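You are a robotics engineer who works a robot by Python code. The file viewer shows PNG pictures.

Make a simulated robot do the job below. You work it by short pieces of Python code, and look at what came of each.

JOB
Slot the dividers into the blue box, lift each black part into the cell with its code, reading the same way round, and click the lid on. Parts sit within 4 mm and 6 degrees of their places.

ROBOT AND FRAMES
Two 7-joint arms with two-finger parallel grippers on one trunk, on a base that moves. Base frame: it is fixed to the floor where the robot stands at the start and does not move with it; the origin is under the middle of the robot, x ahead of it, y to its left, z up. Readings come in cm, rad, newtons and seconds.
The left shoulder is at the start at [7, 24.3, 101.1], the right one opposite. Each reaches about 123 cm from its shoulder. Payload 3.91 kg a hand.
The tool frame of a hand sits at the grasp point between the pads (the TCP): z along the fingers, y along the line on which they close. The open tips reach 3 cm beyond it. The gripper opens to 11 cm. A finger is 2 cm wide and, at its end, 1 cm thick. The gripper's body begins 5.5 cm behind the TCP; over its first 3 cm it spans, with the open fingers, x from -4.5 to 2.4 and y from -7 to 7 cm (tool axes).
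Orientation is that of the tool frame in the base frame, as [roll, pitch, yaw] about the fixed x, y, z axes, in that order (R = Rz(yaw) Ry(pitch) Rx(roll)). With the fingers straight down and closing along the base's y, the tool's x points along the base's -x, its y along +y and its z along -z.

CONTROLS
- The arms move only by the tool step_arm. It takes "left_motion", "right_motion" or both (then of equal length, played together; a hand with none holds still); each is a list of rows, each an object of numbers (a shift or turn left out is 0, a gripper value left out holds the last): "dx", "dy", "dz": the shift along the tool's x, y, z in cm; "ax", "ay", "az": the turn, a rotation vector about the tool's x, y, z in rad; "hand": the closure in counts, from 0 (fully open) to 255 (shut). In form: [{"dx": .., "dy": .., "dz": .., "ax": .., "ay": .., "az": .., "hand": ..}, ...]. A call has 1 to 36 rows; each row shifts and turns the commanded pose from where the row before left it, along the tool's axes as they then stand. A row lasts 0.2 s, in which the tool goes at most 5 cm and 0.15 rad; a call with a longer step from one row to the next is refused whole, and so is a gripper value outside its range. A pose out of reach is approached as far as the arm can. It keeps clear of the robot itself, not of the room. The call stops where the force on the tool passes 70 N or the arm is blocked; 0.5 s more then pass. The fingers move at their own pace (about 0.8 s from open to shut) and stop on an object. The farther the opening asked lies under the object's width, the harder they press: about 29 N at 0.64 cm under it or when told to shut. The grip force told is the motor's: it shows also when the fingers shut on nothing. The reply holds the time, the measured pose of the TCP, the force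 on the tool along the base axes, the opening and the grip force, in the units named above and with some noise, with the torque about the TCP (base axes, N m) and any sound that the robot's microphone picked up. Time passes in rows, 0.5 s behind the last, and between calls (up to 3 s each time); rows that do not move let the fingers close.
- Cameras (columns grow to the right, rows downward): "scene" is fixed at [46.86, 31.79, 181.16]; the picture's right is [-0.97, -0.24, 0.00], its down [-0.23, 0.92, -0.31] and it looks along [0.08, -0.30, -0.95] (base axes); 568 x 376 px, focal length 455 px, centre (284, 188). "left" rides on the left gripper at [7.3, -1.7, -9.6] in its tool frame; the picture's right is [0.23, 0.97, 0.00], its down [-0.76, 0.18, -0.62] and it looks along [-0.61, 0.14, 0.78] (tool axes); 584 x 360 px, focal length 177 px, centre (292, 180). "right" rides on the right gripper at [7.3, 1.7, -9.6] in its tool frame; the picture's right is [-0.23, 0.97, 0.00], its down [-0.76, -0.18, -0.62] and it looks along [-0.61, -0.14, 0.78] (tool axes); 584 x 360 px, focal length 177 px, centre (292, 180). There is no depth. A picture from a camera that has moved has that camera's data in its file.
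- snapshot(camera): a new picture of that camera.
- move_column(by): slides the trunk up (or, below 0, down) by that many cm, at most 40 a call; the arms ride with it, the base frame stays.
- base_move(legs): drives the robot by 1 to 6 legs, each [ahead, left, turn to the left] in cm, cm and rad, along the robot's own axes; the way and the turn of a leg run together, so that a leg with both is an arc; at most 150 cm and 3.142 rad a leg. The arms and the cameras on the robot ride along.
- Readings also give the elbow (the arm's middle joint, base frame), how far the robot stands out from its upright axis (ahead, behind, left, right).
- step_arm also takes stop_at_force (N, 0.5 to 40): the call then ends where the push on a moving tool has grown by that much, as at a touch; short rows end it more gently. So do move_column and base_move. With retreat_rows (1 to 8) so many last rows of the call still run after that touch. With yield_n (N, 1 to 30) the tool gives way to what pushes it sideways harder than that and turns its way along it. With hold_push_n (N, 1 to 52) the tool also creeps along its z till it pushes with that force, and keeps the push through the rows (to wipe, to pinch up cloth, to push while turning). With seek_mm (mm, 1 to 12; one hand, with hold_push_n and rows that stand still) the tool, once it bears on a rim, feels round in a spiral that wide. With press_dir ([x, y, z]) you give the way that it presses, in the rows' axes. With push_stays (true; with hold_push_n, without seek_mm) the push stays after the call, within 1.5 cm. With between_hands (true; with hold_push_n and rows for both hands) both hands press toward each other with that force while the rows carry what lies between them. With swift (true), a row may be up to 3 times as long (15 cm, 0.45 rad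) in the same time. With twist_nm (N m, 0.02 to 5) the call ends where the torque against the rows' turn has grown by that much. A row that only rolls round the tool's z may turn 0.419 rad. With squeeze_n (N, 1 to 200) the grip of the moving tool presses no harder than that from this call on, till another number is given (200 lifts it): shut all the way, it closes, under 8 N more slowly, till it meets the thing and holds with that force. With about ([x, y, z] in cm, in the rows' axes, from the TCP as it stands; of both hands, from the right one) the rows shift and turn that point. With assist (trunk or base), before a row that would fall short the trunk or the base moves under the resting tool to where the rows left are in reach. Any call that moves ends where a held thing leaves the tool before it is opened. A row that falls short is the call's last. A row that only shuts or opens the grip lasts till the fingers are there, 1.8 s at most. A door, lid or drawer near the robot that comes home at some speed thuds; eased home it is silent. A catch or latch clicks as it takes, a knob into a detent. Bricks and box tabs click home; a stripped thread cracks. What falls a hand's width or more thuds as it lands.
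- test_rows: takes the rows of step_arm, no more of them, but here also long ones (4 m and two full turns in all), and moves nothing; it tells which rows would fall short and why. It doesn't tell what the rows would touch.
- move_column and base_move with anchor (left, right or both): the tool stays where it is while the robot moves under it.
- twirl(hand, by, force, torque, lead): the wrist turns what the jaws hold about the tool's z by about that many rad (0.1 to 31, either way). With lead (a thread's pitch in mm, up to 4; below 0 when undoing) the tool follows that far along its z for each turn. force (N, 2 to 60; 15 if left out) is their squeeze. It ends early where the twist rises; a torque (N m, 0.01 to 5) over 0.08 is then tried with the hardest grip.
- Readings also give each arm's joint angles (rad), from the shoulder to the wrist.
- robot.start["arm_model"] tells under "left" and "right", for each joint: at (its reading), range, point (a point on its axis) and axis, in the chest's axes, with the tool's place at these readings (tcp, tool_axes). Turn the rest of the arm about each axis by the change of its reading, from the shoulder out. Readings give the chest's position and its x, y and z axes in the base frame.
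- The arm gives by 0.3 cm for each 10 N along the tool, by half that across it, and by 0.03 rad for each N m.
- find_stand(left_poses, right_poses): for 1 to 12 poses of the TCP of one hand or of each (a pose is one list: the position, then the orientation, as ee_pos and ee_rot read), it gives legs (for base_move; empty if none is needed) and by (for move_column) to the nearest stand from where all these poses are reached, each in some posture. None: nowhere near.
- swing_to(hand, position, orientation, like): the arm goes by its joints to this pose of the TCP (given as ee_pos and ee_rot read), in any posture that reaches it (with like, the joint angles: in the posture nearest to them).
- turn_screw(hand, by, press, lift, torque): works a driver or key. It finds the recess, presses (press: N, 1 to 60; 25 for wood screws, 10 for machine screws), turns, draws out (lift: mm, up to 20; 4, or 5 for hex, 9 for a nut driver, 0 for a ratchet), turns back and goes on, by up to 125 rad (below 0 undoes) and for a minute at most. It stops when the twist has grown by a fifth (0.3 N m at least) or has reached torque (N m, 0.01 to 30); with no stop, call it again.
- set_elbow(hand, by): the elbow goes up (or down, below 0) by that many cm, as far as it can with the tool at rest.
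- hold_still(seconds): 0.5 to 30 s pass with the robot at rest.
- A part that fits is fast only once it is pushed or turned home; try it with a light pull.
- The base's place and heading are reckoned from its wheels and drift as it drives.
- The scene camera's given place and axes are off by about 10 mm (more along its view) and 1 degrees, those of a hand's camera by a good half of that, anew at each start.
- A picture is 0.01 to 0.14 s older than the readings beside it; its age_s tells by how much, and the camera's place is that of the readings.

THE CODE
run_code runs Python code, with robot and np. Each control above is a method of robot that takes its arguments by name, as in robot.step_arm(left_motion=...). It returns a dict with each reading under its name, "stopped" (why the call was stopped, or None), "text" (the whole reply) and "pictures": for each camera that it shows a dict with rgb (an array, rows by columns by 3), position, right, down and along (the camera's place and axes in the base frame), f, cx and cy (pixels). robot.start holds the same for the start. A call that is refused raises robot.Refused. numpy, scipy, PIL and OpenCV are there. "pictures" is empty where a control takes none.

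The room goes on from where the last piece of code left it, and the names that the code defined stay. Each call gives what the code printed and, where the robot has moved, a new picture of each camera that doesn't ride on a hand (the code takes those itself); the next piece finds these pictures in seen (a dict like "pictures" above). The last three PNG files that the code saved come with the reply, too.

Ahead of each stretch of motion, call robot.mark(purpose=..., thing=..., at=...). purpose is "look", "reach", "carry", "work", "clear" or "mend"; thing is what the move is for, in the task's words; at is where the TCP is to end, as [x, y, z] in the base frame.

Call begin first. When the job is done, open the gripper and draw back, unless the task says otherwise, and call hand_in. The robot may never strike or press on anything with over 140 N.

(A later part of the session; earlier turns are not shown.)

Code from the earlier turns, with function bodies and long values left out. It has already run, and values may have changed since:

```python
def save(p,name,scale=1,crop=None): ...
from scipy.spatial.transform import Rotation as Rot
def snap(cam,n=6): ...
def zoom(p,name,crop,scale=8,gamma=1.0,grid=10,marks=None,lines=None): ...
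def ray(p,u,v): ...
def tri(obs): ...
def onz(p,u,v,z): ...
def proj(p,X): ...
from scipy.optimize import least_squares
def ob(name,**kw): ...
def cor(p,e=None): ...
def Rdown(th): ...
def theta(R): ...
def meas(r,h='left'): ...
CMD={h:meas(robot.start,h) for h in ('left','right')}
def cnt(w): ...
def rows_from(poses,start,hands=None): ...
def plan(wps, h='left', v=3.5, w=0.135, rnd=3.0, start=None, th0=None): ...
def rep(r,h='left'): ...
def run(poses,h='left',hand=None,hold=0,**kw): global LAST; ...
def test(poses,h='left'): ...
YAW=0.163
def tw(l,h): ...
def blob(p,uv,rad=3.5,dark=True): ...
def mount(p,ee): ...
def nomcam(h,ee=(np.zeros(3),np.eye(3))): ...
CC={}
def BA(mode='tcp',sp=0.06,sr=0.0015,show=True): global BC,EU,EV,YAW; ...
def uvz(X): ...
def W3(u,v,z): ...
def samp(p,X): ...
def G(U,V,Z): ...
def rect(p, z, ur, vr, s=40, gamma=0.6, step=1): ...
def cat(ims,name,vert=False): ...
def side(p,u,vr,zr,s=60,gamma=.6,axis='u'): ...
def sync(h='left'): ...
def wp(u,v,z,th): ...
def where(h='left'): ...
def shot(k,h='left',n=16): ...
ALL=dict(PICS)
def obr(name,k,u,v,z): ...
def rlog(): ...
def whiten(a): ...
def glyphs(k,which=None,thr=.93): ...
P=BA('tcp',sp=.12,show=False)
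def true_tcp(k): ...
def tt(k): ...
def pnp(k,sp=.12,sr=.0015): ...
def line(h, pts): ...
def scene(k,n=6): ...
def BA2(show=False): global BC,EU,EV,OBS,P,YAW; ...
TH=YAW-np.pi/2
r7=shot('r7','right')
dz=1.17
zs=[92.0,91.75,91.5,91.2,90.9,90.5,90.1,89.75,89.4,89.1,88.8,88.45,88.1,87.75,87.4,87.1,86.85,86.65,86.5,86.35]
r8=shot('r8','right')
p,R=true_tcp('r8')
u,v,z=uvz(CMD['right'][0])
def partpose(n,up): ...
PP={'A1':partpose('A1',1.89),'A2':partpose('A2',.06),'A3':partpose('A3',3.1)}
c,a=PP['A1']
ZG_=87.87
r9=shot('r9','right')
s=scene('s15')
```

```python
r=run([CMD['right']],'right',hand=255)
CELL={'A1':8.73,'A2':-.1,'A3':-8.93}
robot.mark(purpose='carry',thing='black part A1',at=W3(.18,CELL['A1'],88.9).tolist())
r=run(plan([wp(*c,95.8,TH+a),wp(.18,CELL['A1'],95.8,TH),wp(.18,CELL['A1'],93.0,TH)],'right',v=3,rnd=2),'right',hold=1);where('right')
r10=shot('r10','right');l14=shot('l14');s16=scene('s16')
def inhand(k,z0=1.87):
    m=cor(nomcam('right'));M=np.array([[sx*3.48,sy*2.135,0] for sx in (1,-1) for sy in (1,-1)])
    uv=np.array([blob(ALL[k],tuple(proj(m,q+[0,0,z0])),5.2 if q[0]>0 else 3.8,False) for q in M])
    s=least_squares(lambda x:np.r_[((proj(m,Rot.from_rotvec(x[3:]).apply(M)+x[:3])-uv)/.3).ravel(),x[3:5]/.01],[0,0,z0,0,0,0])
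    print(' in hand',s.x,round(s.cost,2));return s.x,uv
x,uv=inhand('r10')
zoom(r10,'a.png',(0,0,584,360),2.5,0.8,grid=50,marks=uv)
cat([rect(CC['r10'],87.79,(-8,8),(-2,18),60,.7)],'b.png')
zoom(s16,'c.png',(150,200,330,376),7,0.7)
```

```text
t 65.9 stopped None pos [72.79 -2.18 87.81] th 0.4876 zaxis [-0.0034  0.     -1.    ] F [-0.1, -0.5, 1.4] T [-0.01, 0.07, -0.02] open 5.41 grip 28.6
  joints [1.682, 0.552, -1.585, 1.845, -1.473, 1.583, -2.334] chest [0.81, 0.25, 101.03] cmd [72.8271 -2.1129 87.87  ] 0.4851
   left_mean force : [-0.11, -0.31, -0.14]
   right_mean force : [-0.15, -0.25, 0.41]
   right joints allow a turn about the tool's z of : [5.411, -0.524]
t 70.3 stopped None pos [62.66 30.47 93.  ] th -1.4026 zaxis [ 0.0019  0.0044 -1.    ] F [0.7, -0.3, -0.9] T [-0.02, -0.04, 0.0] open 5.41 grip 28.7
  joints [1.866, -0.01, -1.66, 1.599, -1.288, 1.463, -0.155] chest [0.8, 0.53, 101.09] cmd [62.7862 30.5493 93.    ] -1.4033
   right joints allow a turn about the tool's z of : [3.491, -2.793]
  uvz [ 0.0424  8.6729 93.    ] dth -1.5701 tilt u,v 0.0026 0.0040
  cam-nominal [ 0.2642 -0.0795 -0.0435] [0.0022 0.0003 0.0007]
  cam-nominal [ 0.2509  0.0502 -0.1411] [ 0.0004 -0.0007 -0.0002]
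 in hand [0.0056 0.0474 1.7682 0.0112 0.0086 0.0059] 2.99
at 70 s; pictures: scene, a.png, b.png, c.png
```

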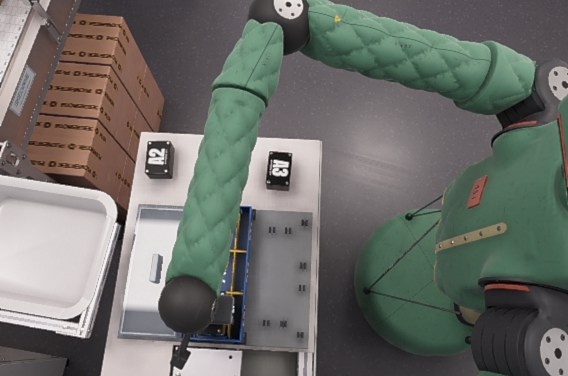

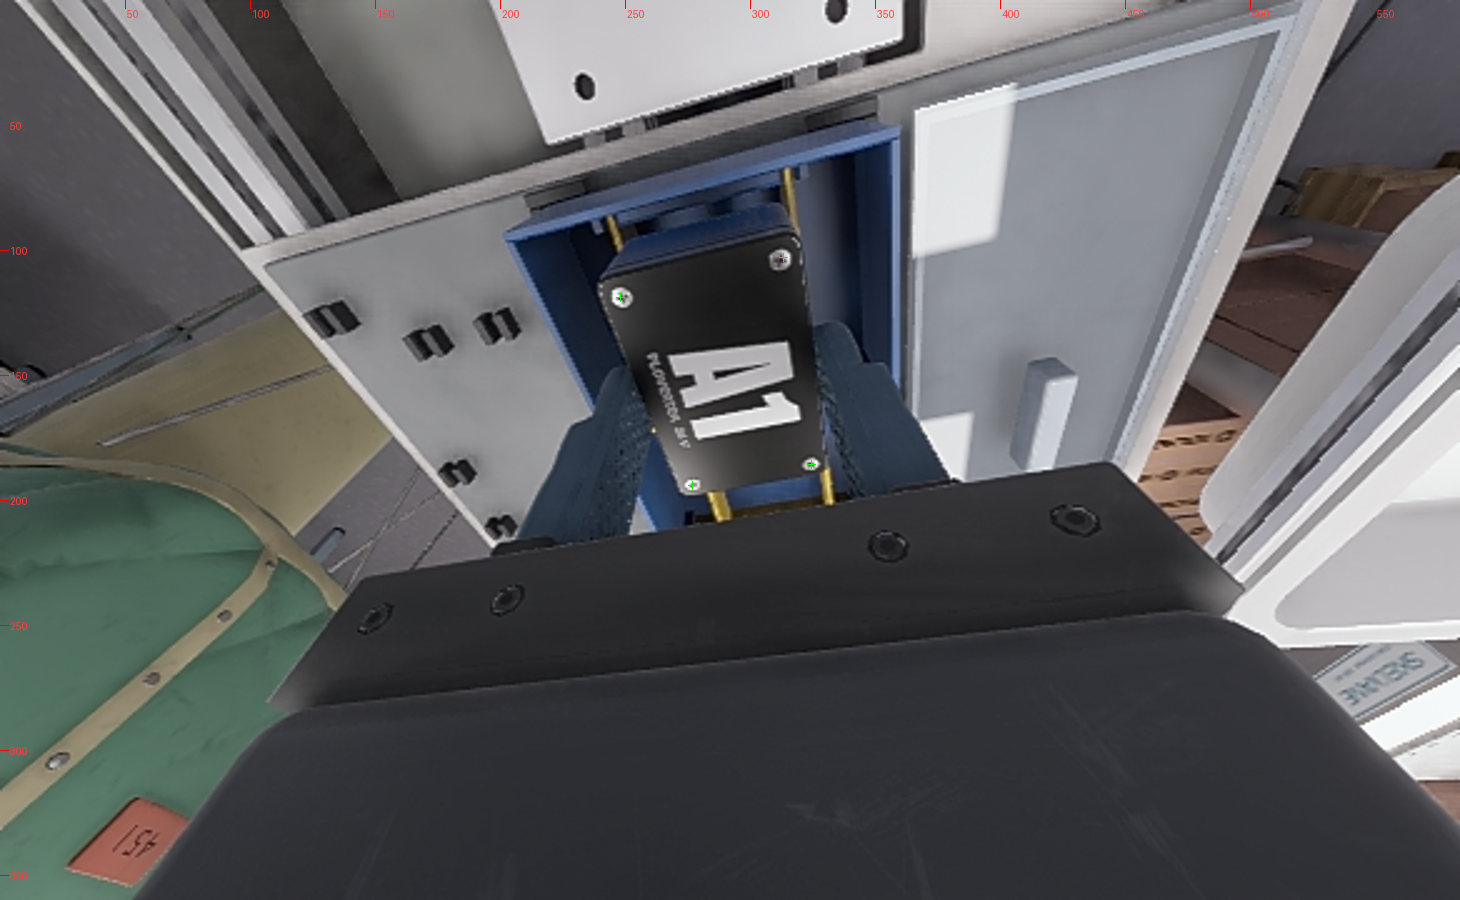

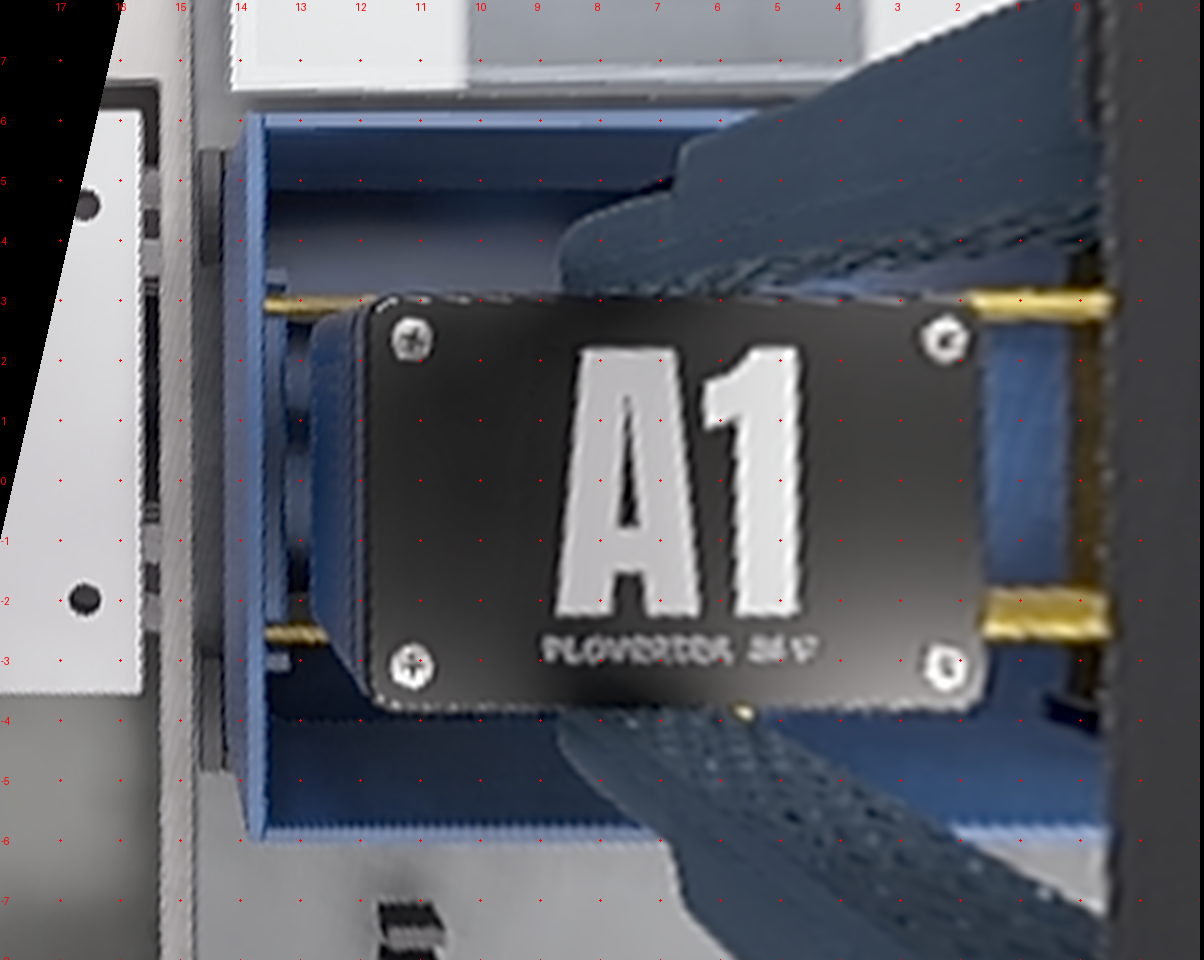

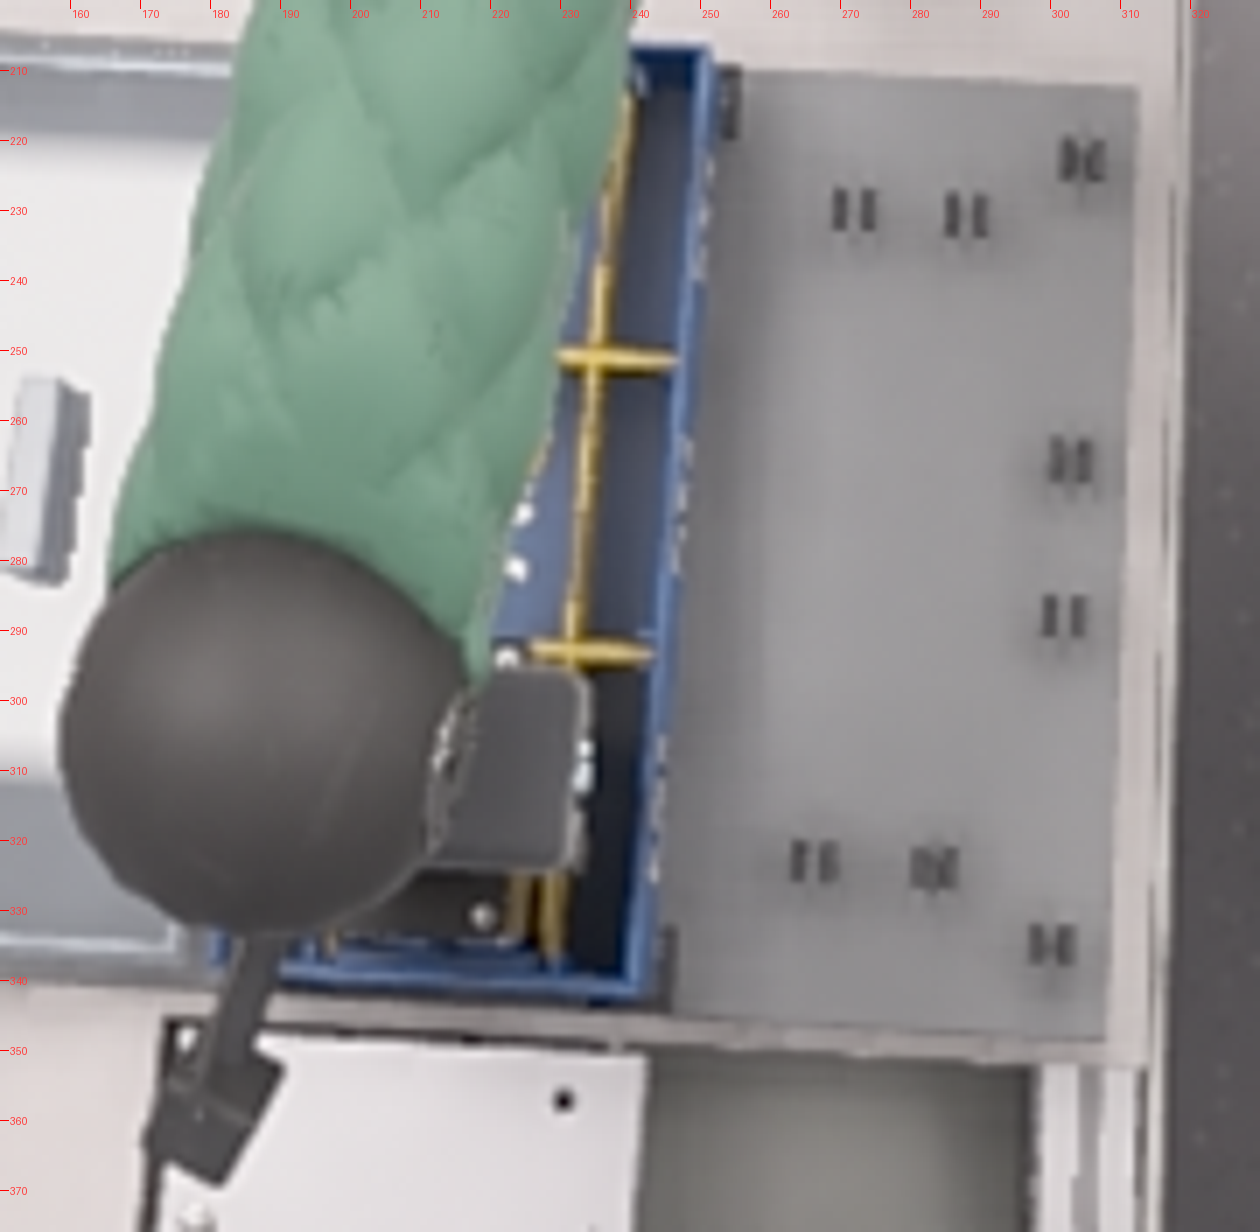

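```python
u,v,z=uvz(CMD['right'][0])
zs=[92.7,92.3,91.95,91.6,91.25,90.8,90.3,89.85,89.45,89.15,88.95,88.8,88.65,88.5]
r=run(line('right',[(u-.04,v,z,TH) for z in zs]),'right',stop_at_force=6);where('right')
r11=shot('r11','right');x,uv=inhand('r11')
zoom(r11,'a.png',(0,0,584,360),2.5,0.8,grid=50,marks=uv)
cat([rect(CC['r11'],85.64,(-8,8),(0,16),60,.7)],'b.png')
```

```text
t 73.3 stopped stopped in row 12 (right hand): the force on the tool changed by as much as was asked; the commanded pose now lies on the row's line, as far along as the tool got pos [62.59 30.58 89.21] th -1.4026 zaxis [ 0.0019  0.0044 -1.    ] F [-0.1, -0.3, -0.2] T [0.03, 0.01, 0.0] open 5.41 grip 28.8
  joints [1.829, -0.016, -1.693, 1.613, -1.326, 1.428, -0.143] chest [0.82, 0.53, 101.08] cmd [62.59 30.58 89.21] -1.4026
   right joints allow a turn about the tool's z of : [3.491, -2.793]
   stopped in row 12 (right hand) : the force on the tool changed by as much as was asked; the commanded pose now lies on the row's line, as far along as the tool got
  uvz [-0.0083  8.793  89.21  ] dth -1.5701 tilt u,v 0.0026 0.0040
  cam-nominal [ 0.2542  0.0105 -0.0235] [0.0002 0.0005 0.0001]
 in hand [0.0041 0.0473 1.7759 0.0096 0.0097 0.0059] 2.9
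at 73 s; pictures: scene, a.png, b.png
```

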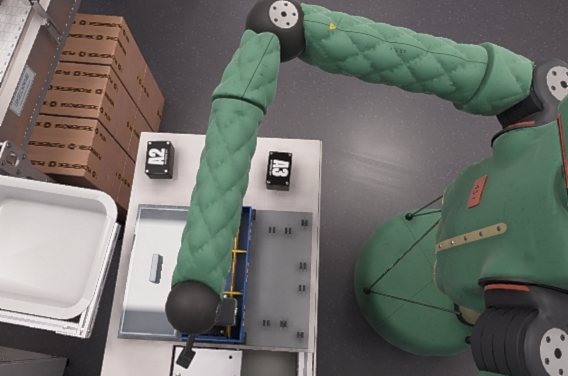

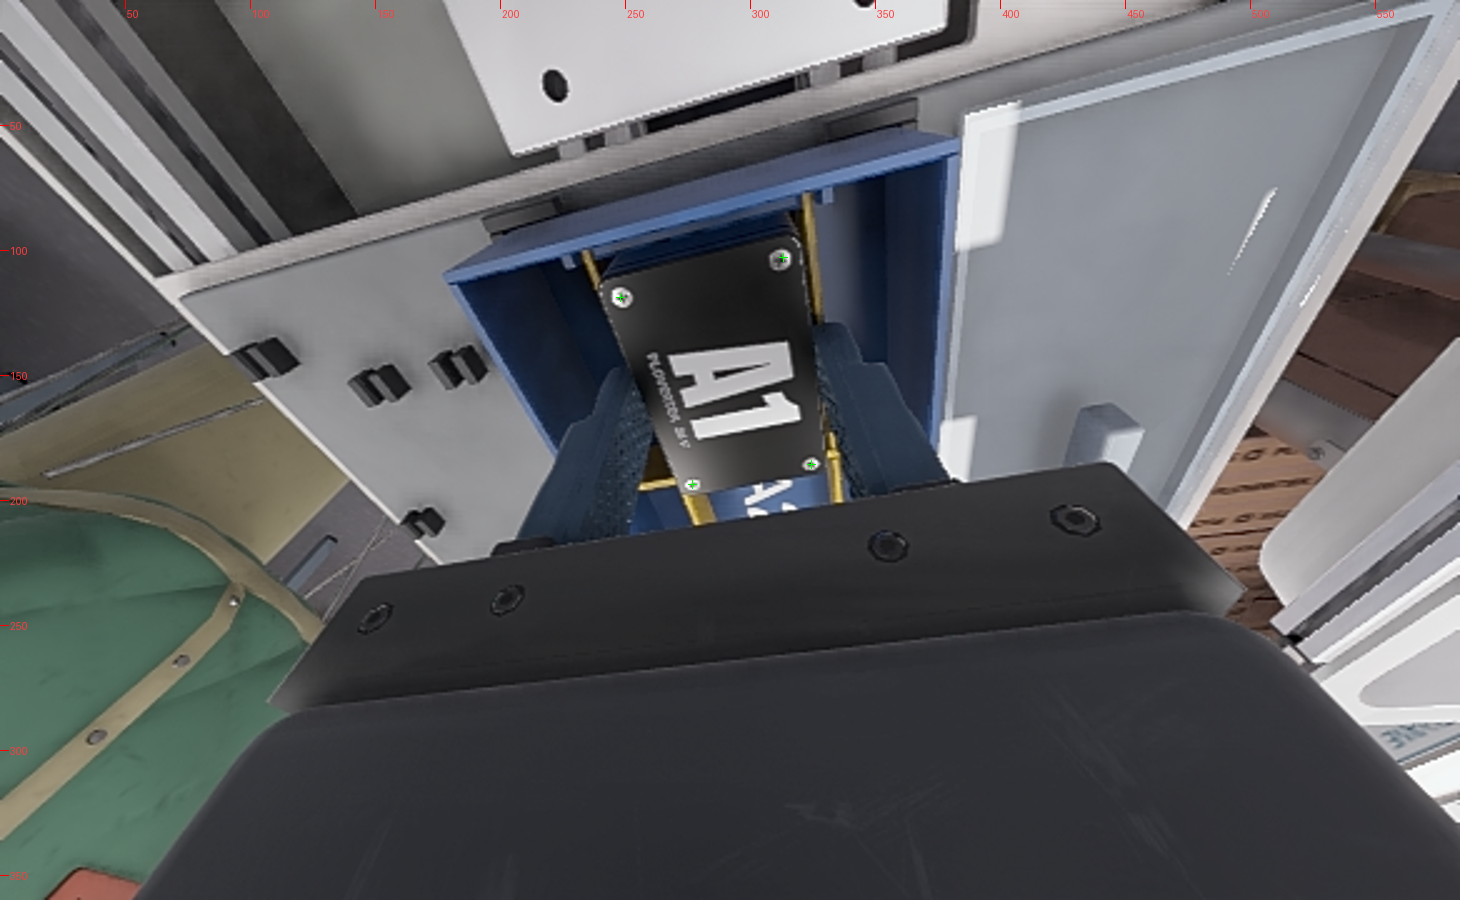

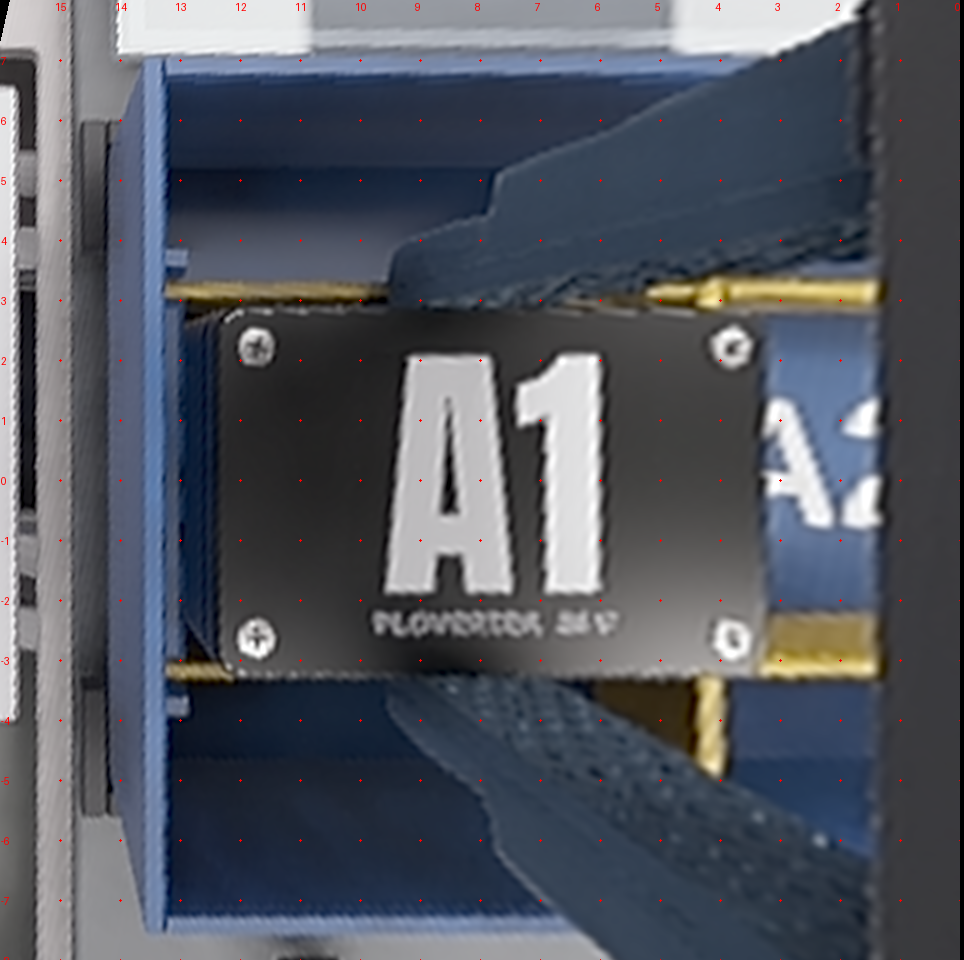

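```python
sync('right');u,v,z=uvz(CMD['right'][0])
robot.mark(purpose='clear',thing='black part A1',at=W3(u,v,92.5).tolist())
r=run([CMD['right']],'right',hand=cnt(7.0))
c,a=PP['A2']
robot.mark(purpose='reach',thing='black part A2',at=W3(*c,ZG_).tolist())
r=run(plan([wp(u,v,93.3,TH),wp(*c,93.3,TH+a),wp(*c,ZG_+.05,TH+a)],'right',v=3.3,rnd=2.0),'right',hand=[None,None,None,cnt(7.6)],hold=1);where('right')
r12=shot('r12','right');s=scene('s17');glyphs('s17');x,uv=inhand('r12')
zoom(r12,'a.png',(0,0,584,360),2.5,0.8,grid=50,marks=[proj(CC['r12'],P['A2'+k]) for k in 'abcd']);zoom(s,'c.png',(150,180,330,360),7,0.7)
```

```text
t 73.9 stopped None pos [62.82 30.66 88.95] th -1.4026 zaxis [ 0.0002  0.0021 -1.    ] F [-0.4, 0.5, -0.4] T [0.02, 0.01, 0.02] open 7.03 grip 0.1
  joints [1.827, -0.016, -1.693, 1.613, -1.326, 1.429, -0.143] chest [0.82, 0.53, 101.09] cmd [62.59 30.58 89.21] -1.4026
   left_mean force : [0.12, 0.14, 0.01]
   right_mean force : [0.09, 0.24, 0.14]
   right joints allow a turn about the tool's z of : [3.491, -2.793]
t 77.6 stopped None pos [84.7  -0.05 87.82] th -1.3506 zaxis [-0.0063 -0.0065 -1.    ] F [0.3, 0.5, 0.1] T [0.03, -0.01, 0.02] open 7.62 grip 0.2
  joints [1.768, 0.414, -1.733, 1.513, -1.391, 1.499, -0.712] chest [0.84, 0.4, 101.05] cmd [84.6068 -0.1227 87.92  ] -1.3473
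   right joints allow a turn about the tool's z of : [4.014, -2.269]
  uvz [ 16.6846 -25.095   87.82  ] dth -1.5182 tilt u,v -0.0073 -0.0054
  cam-nominal [ 0.2549 -0.0977  0.0998] [ 0.0005 -0.001   0.0001]
s17 {'gA1': ([0.34, -0.5], np.float64(0.642)), 'g1': ([0.4, -0.16], np.float64(0.619)), 'gA2': ([0.07, 0.01], np.float64(0.988)), 'g2': ([0.07, 0.04], np.float64(0.989)), 'gA3': ([0.06, 0.03], np.float64(0.994)), 'g3': ([0.07, 0.03], np.float64(0.986))}
 in hand [ 0.0897 -0.0251  1.8211 -0.0003  0.0083 -0.0047] 0.98
at 78 s; pictures: scene, a.png, c.png
```

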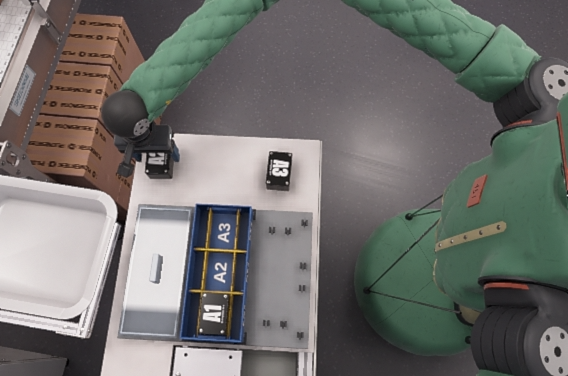

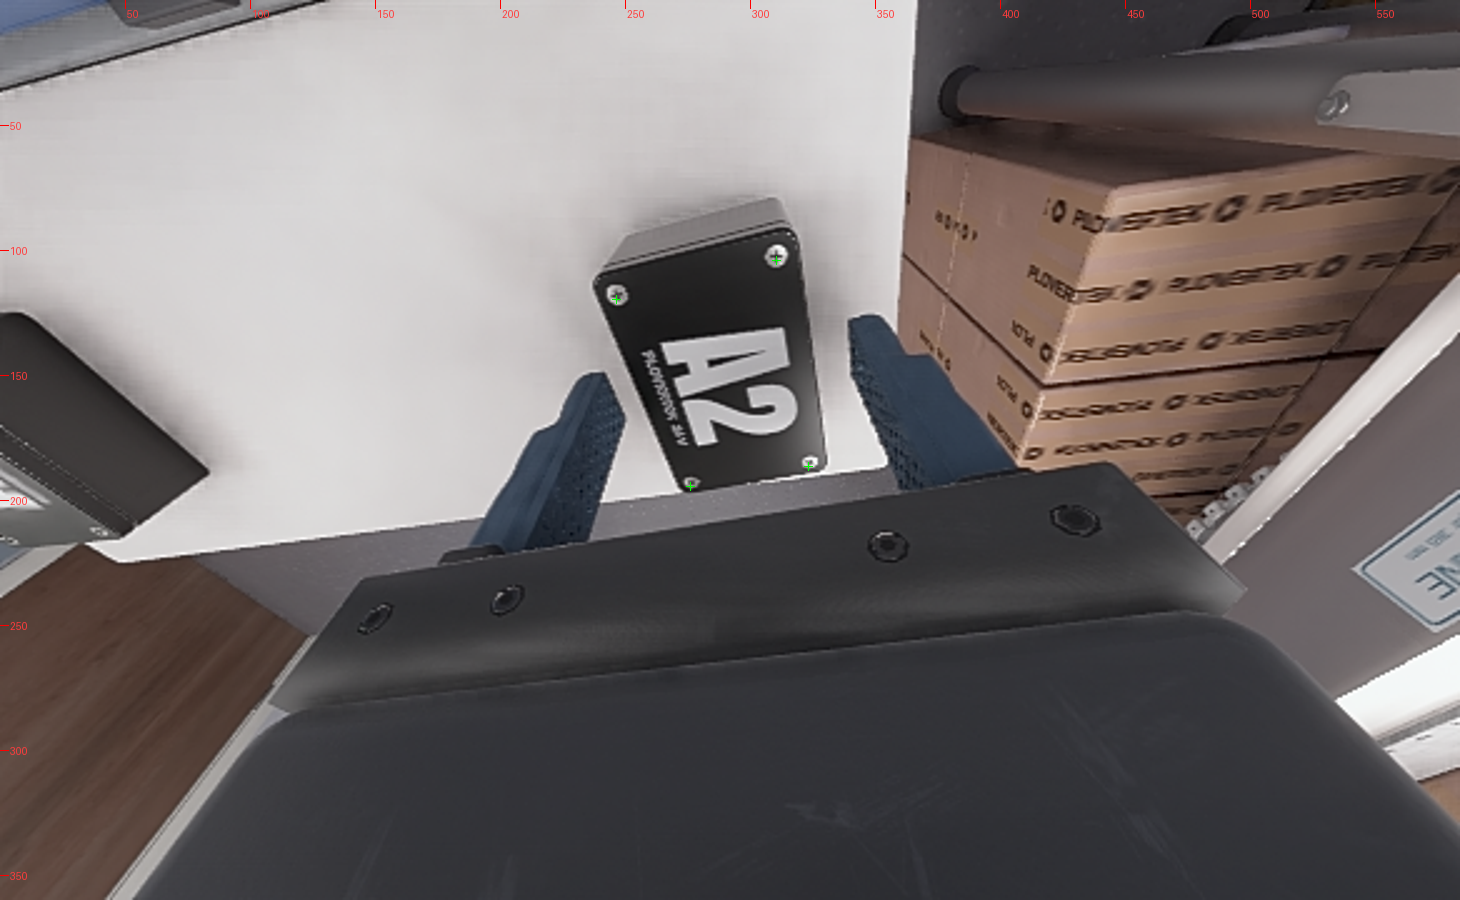

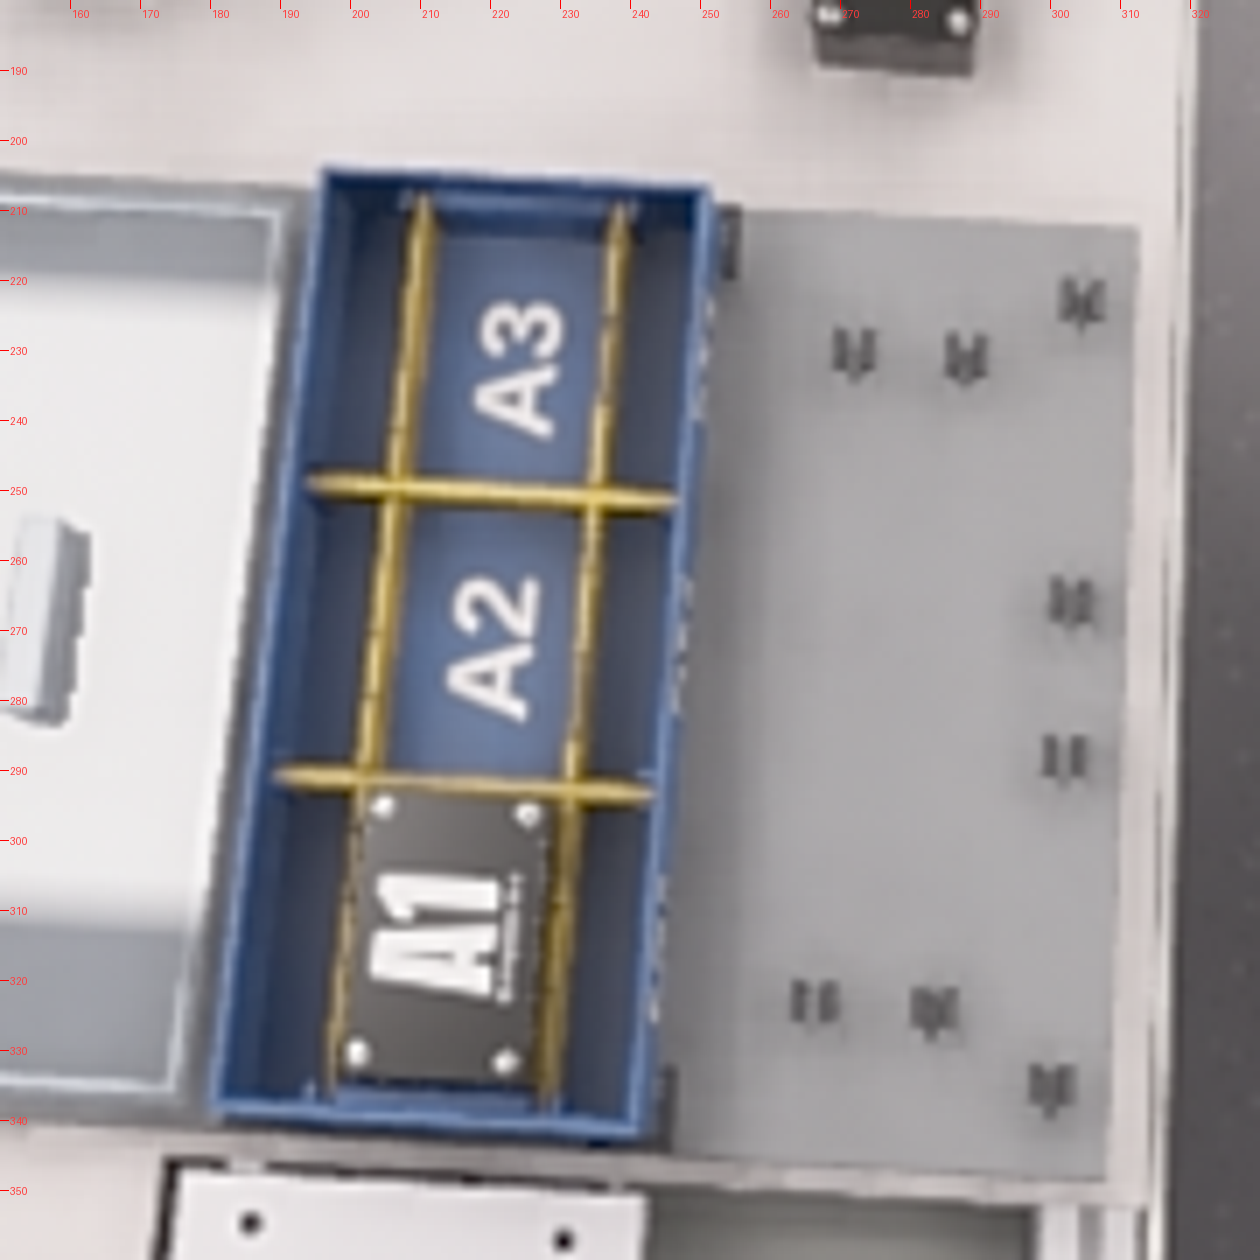

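```python
r=run([CMD['right']],'right',hand=255)
robot.mark(purpose='carry',thing='black part A2',at=W3(.16,CELL['A2'],89).tolist())
vv=CELL['A2']-.05
r=run(plan([wp(*c,95.8,TH+a),wp(.16,vv,95.8,TH),wp(.16,vv,93.4,TH)],'right',v=3,rnd=1.8),'right',hold=1);where('right')
r13=shot('r13','right');x,uv=inhand('r13')
p,R=r13['ee'];print('part top',uvz(p+R@x[:3]))
zoom(r13,'a.png',(0,0,584,360),2.5,0.8,grid=50,marks=uv)
cat([rect(CC['r13'],85.64,(-8,8),(-10,10),70,.7)],'b.png')
cat([rect(CC['r13'],83.58,(6,22),(-12,15),55,.9)],'c.png')
```

```text
t 78.6 stopped None pos [84.67 -0.05 87.95] th -1.3436 zaxis [-0.0045 -0.0052 -1.    ] F [0.2, -0.3, -0.1] T [-0.03, -0.02, -0.03] open 5.41 grip 28.8
  joints [1.768, 0.41, -1.733, 1.511, -1.391, 1.501, -0.719] chest [0.85, 0.41, 101.04] cmd [84.6068 -0.1227 87.92  ] -1.3473
   left_mean force : [0.15, 0.13, 0.2]
   right_mean force : [-0.09, -0.02, 0.12]
   right joints allow a turn about the tool's z of : [4.014, -2.269]
t 82.0 stopped None pos [64.45 21.7  93.37] th -1.3976 zaxis [-0.007  -0.0043 -1.    ] F [-0.1, 0.3, -0.2] T [0.05, 0.02, -0.01] open 5.41 grip 28.8
  joints [1.869, 0.145, -1.67, 1.717, -1.288, 1.473, -0.201] chest [0.9, 0.54, 101.19] cmd [64.2472 21.7903 93.4   ] -1.4033
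   right joints allow a turn about the tool's z of : [3.84, -2.793]
  uvz [ 0.3449 -0.2728 93.37  ] dth -1.5651 tilt u,v -0.0076 -0.0030
  cam-nominal [ 0.4367 -0.0246 -0.1149] [ 0.0014 -0.0007  0.0004]
 in hand [0.0643 0.0417 1.7121 0.0074 0.0125 0.0054] 2.89
part top [ 0.3733 -0.2135 91.6574]
at 82 s; pictures: scene, a.png, b.png, c.png
```

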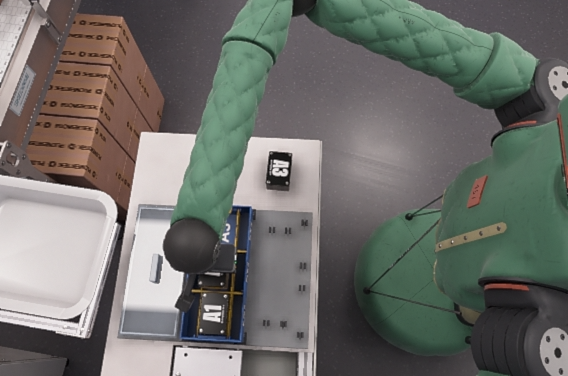

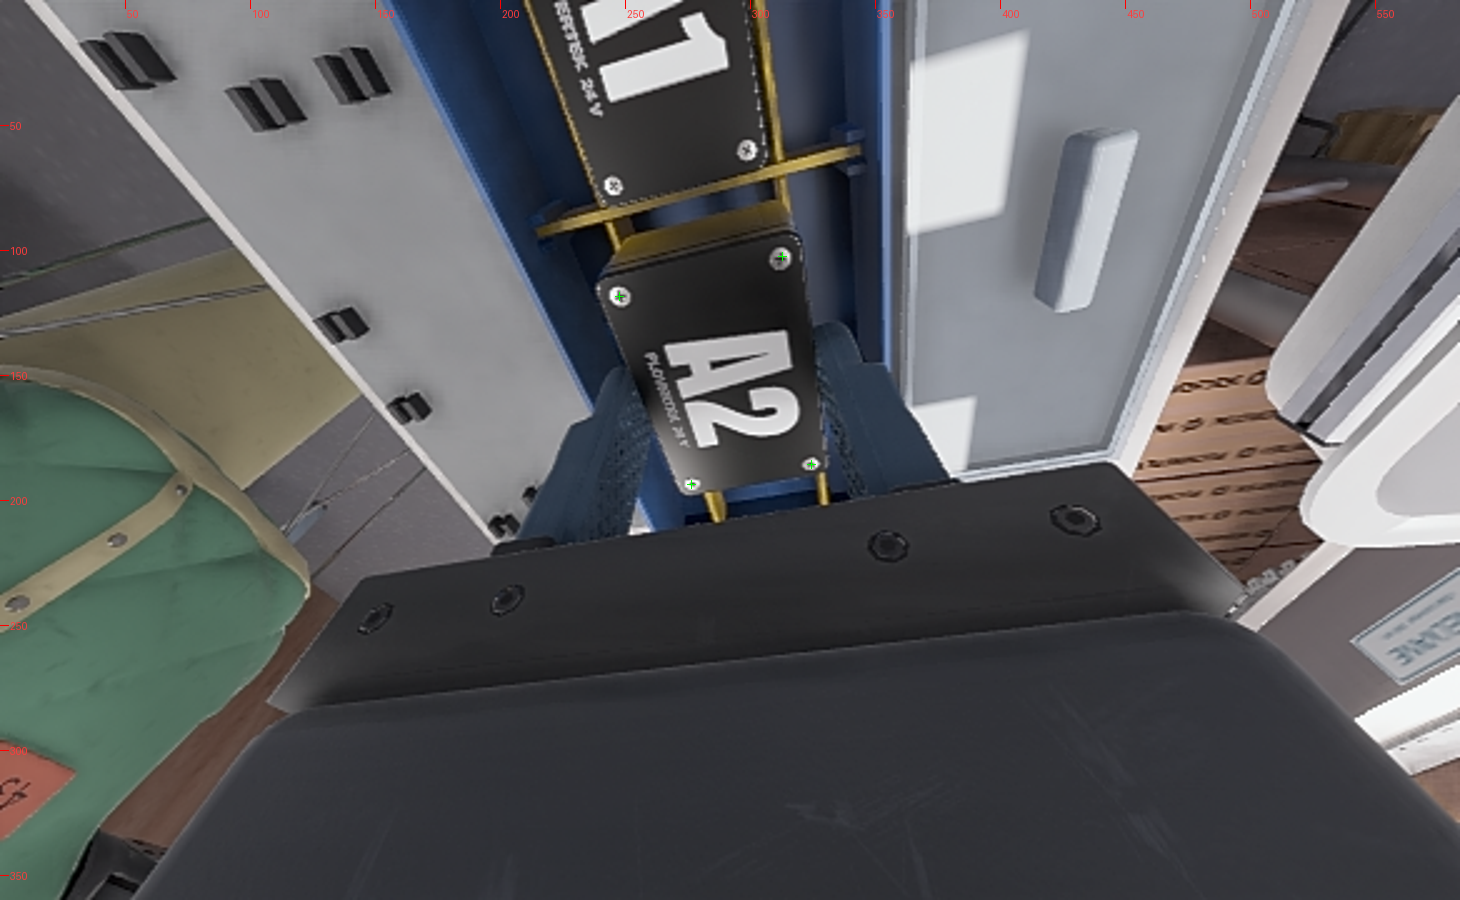

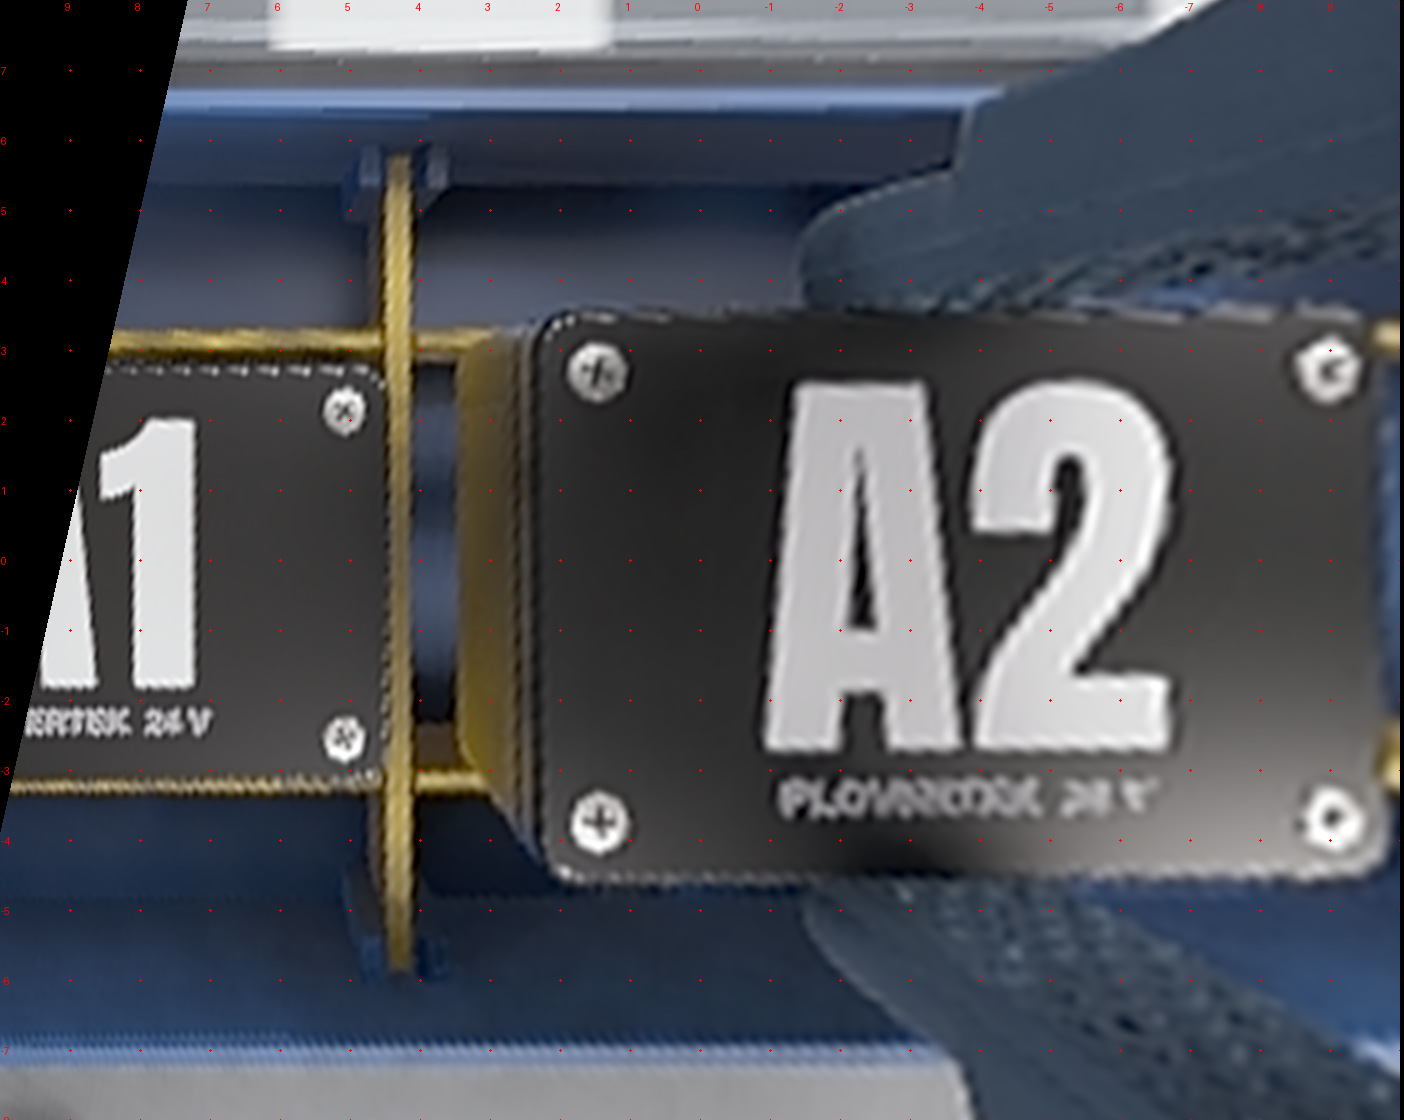

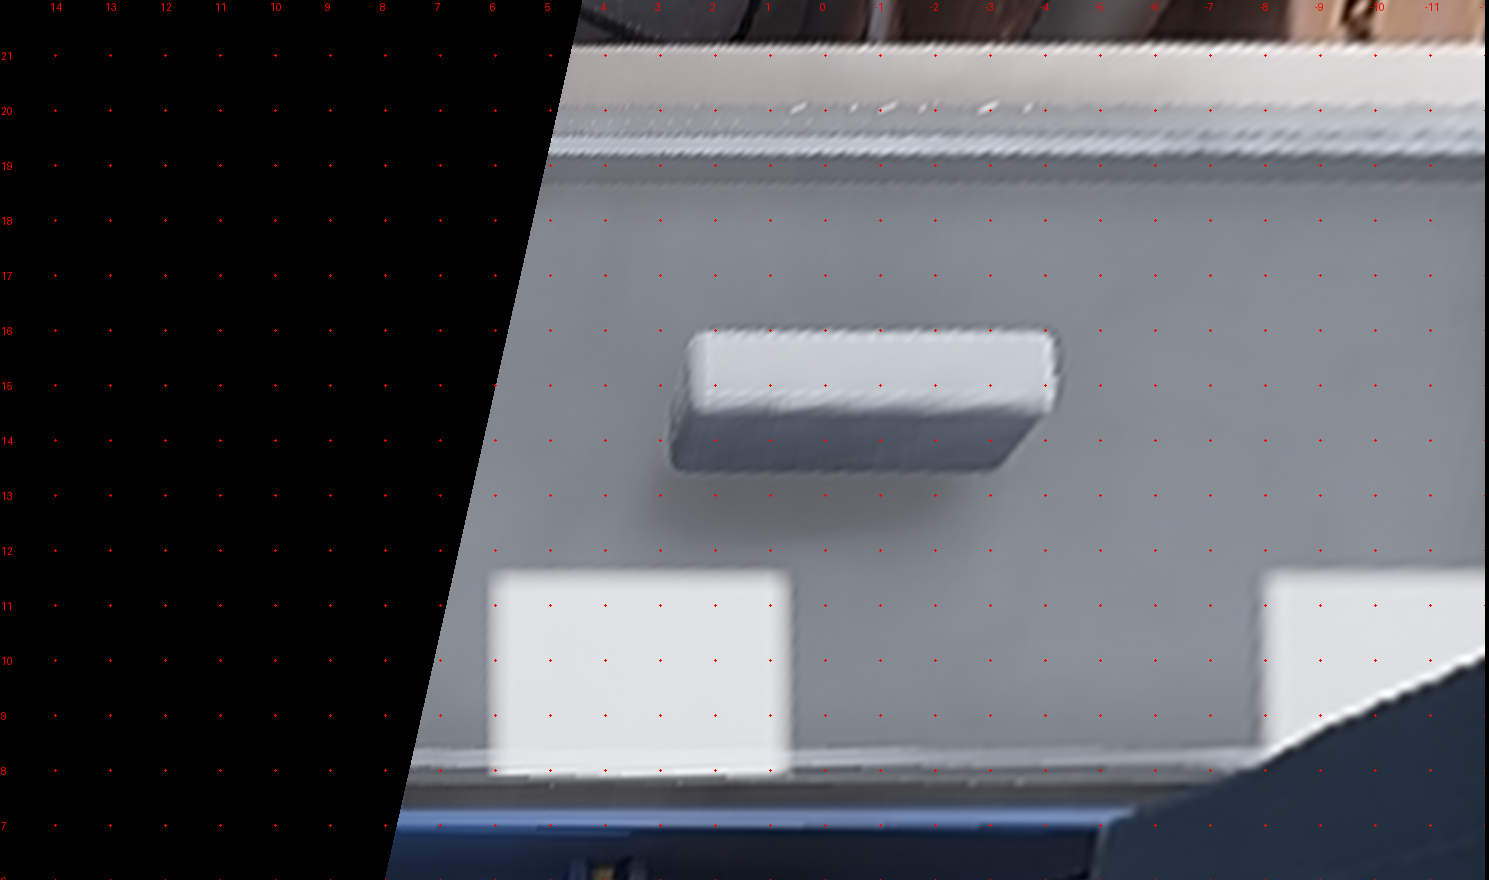

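```python
u,v,z=uvz(CMD['right'][0])
zs=[93.1,92.7,92.3,91.95,91.6,91.25,90.8,90.3,89.85,89.5,89.25,89.05,88.9,88.75,88.6]
r=run(line('right',[(u-.32,v+.03,z,TH) for z in zs]),'right',stop_at_force=6);where('right')
r14=shot('r14','right');x,uv=inhand('r14');p,R=r14['ee'];print('part top',uvz(p+R@x[:3]))
zoom(r14,'a.png',(0,0,584,360),2.5,0.8,grid=50,marks=uv)
cat([rect(CC['r14'],85.64,(-8,8),(-8,9),60,.7)],'b.png')
c,a=PP['A3']
tw([wp(0,0,93.3,TH),wp(*c,93.3,TH+a-np.pi),wp(*c,87.9,TH+a-np.pi),wp(*c,95.8,TH+a-np.pi),wp(-5.6,-16.4,95.8,TH-1.6),wp(.1,-8.93,95.8,TH-np.pi),wp(.1,-8.93,89,TH-np.pi),wp(.1,-8.93,93,TH-np.pi),wp(13.9,0,93,TH-np.pi),wp(13.9,0,87,TH-np.pi),wp(13.9,0,94,TH-np.pi),wp(0,0,94,TH-np.pi),wp(0,0,91,TH-np.pi)],'right')
```

```text
t 85.2 stopped stopped in row 14 (right hand): the force on the tool changed by as much as was asked; the commanded pose now lies on the row's line, as far along as the tool got pos [64.   21.88 88.99] th -1.3976 zaxis [-0.007  -0.0043 -1.    ] F [0.5, -0.4, -0.8] T [0.02, 0.0, -0.01] open 5.41 grip 29.1
  joints [1.829, 0.141, -1.703, 1.74, -1.335, 1.436, -0.178] chest [0.88, 0.56, 101.18] cmd [64.   21.88 88.99] -1.3976
   right joints allow a turn about the tool's z of : [3.665, -2.793]
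   stopped in row 14 (right hand) : the force on the tool changed by as much as was asked; the commanded pose now lies on the row's line, as far along as the tool got
  uvz [-0.0688 -0.0203 88.99  ] dth -1.5651 tilt u,v -0.0076 -0.0030
  cam-nominal [ 0.2467 -0.0946 -0.0349] [ 0.0007 -0.0004 -0.0004]
 in hand [0.0572 0.0378 1.7246 0.0061 0.0118 0.0047] 2.29
part top [-0.0444  0.0319 87.265 ]
every row is in reach
at 85 s; pictures: scene, a.png, b.png
```

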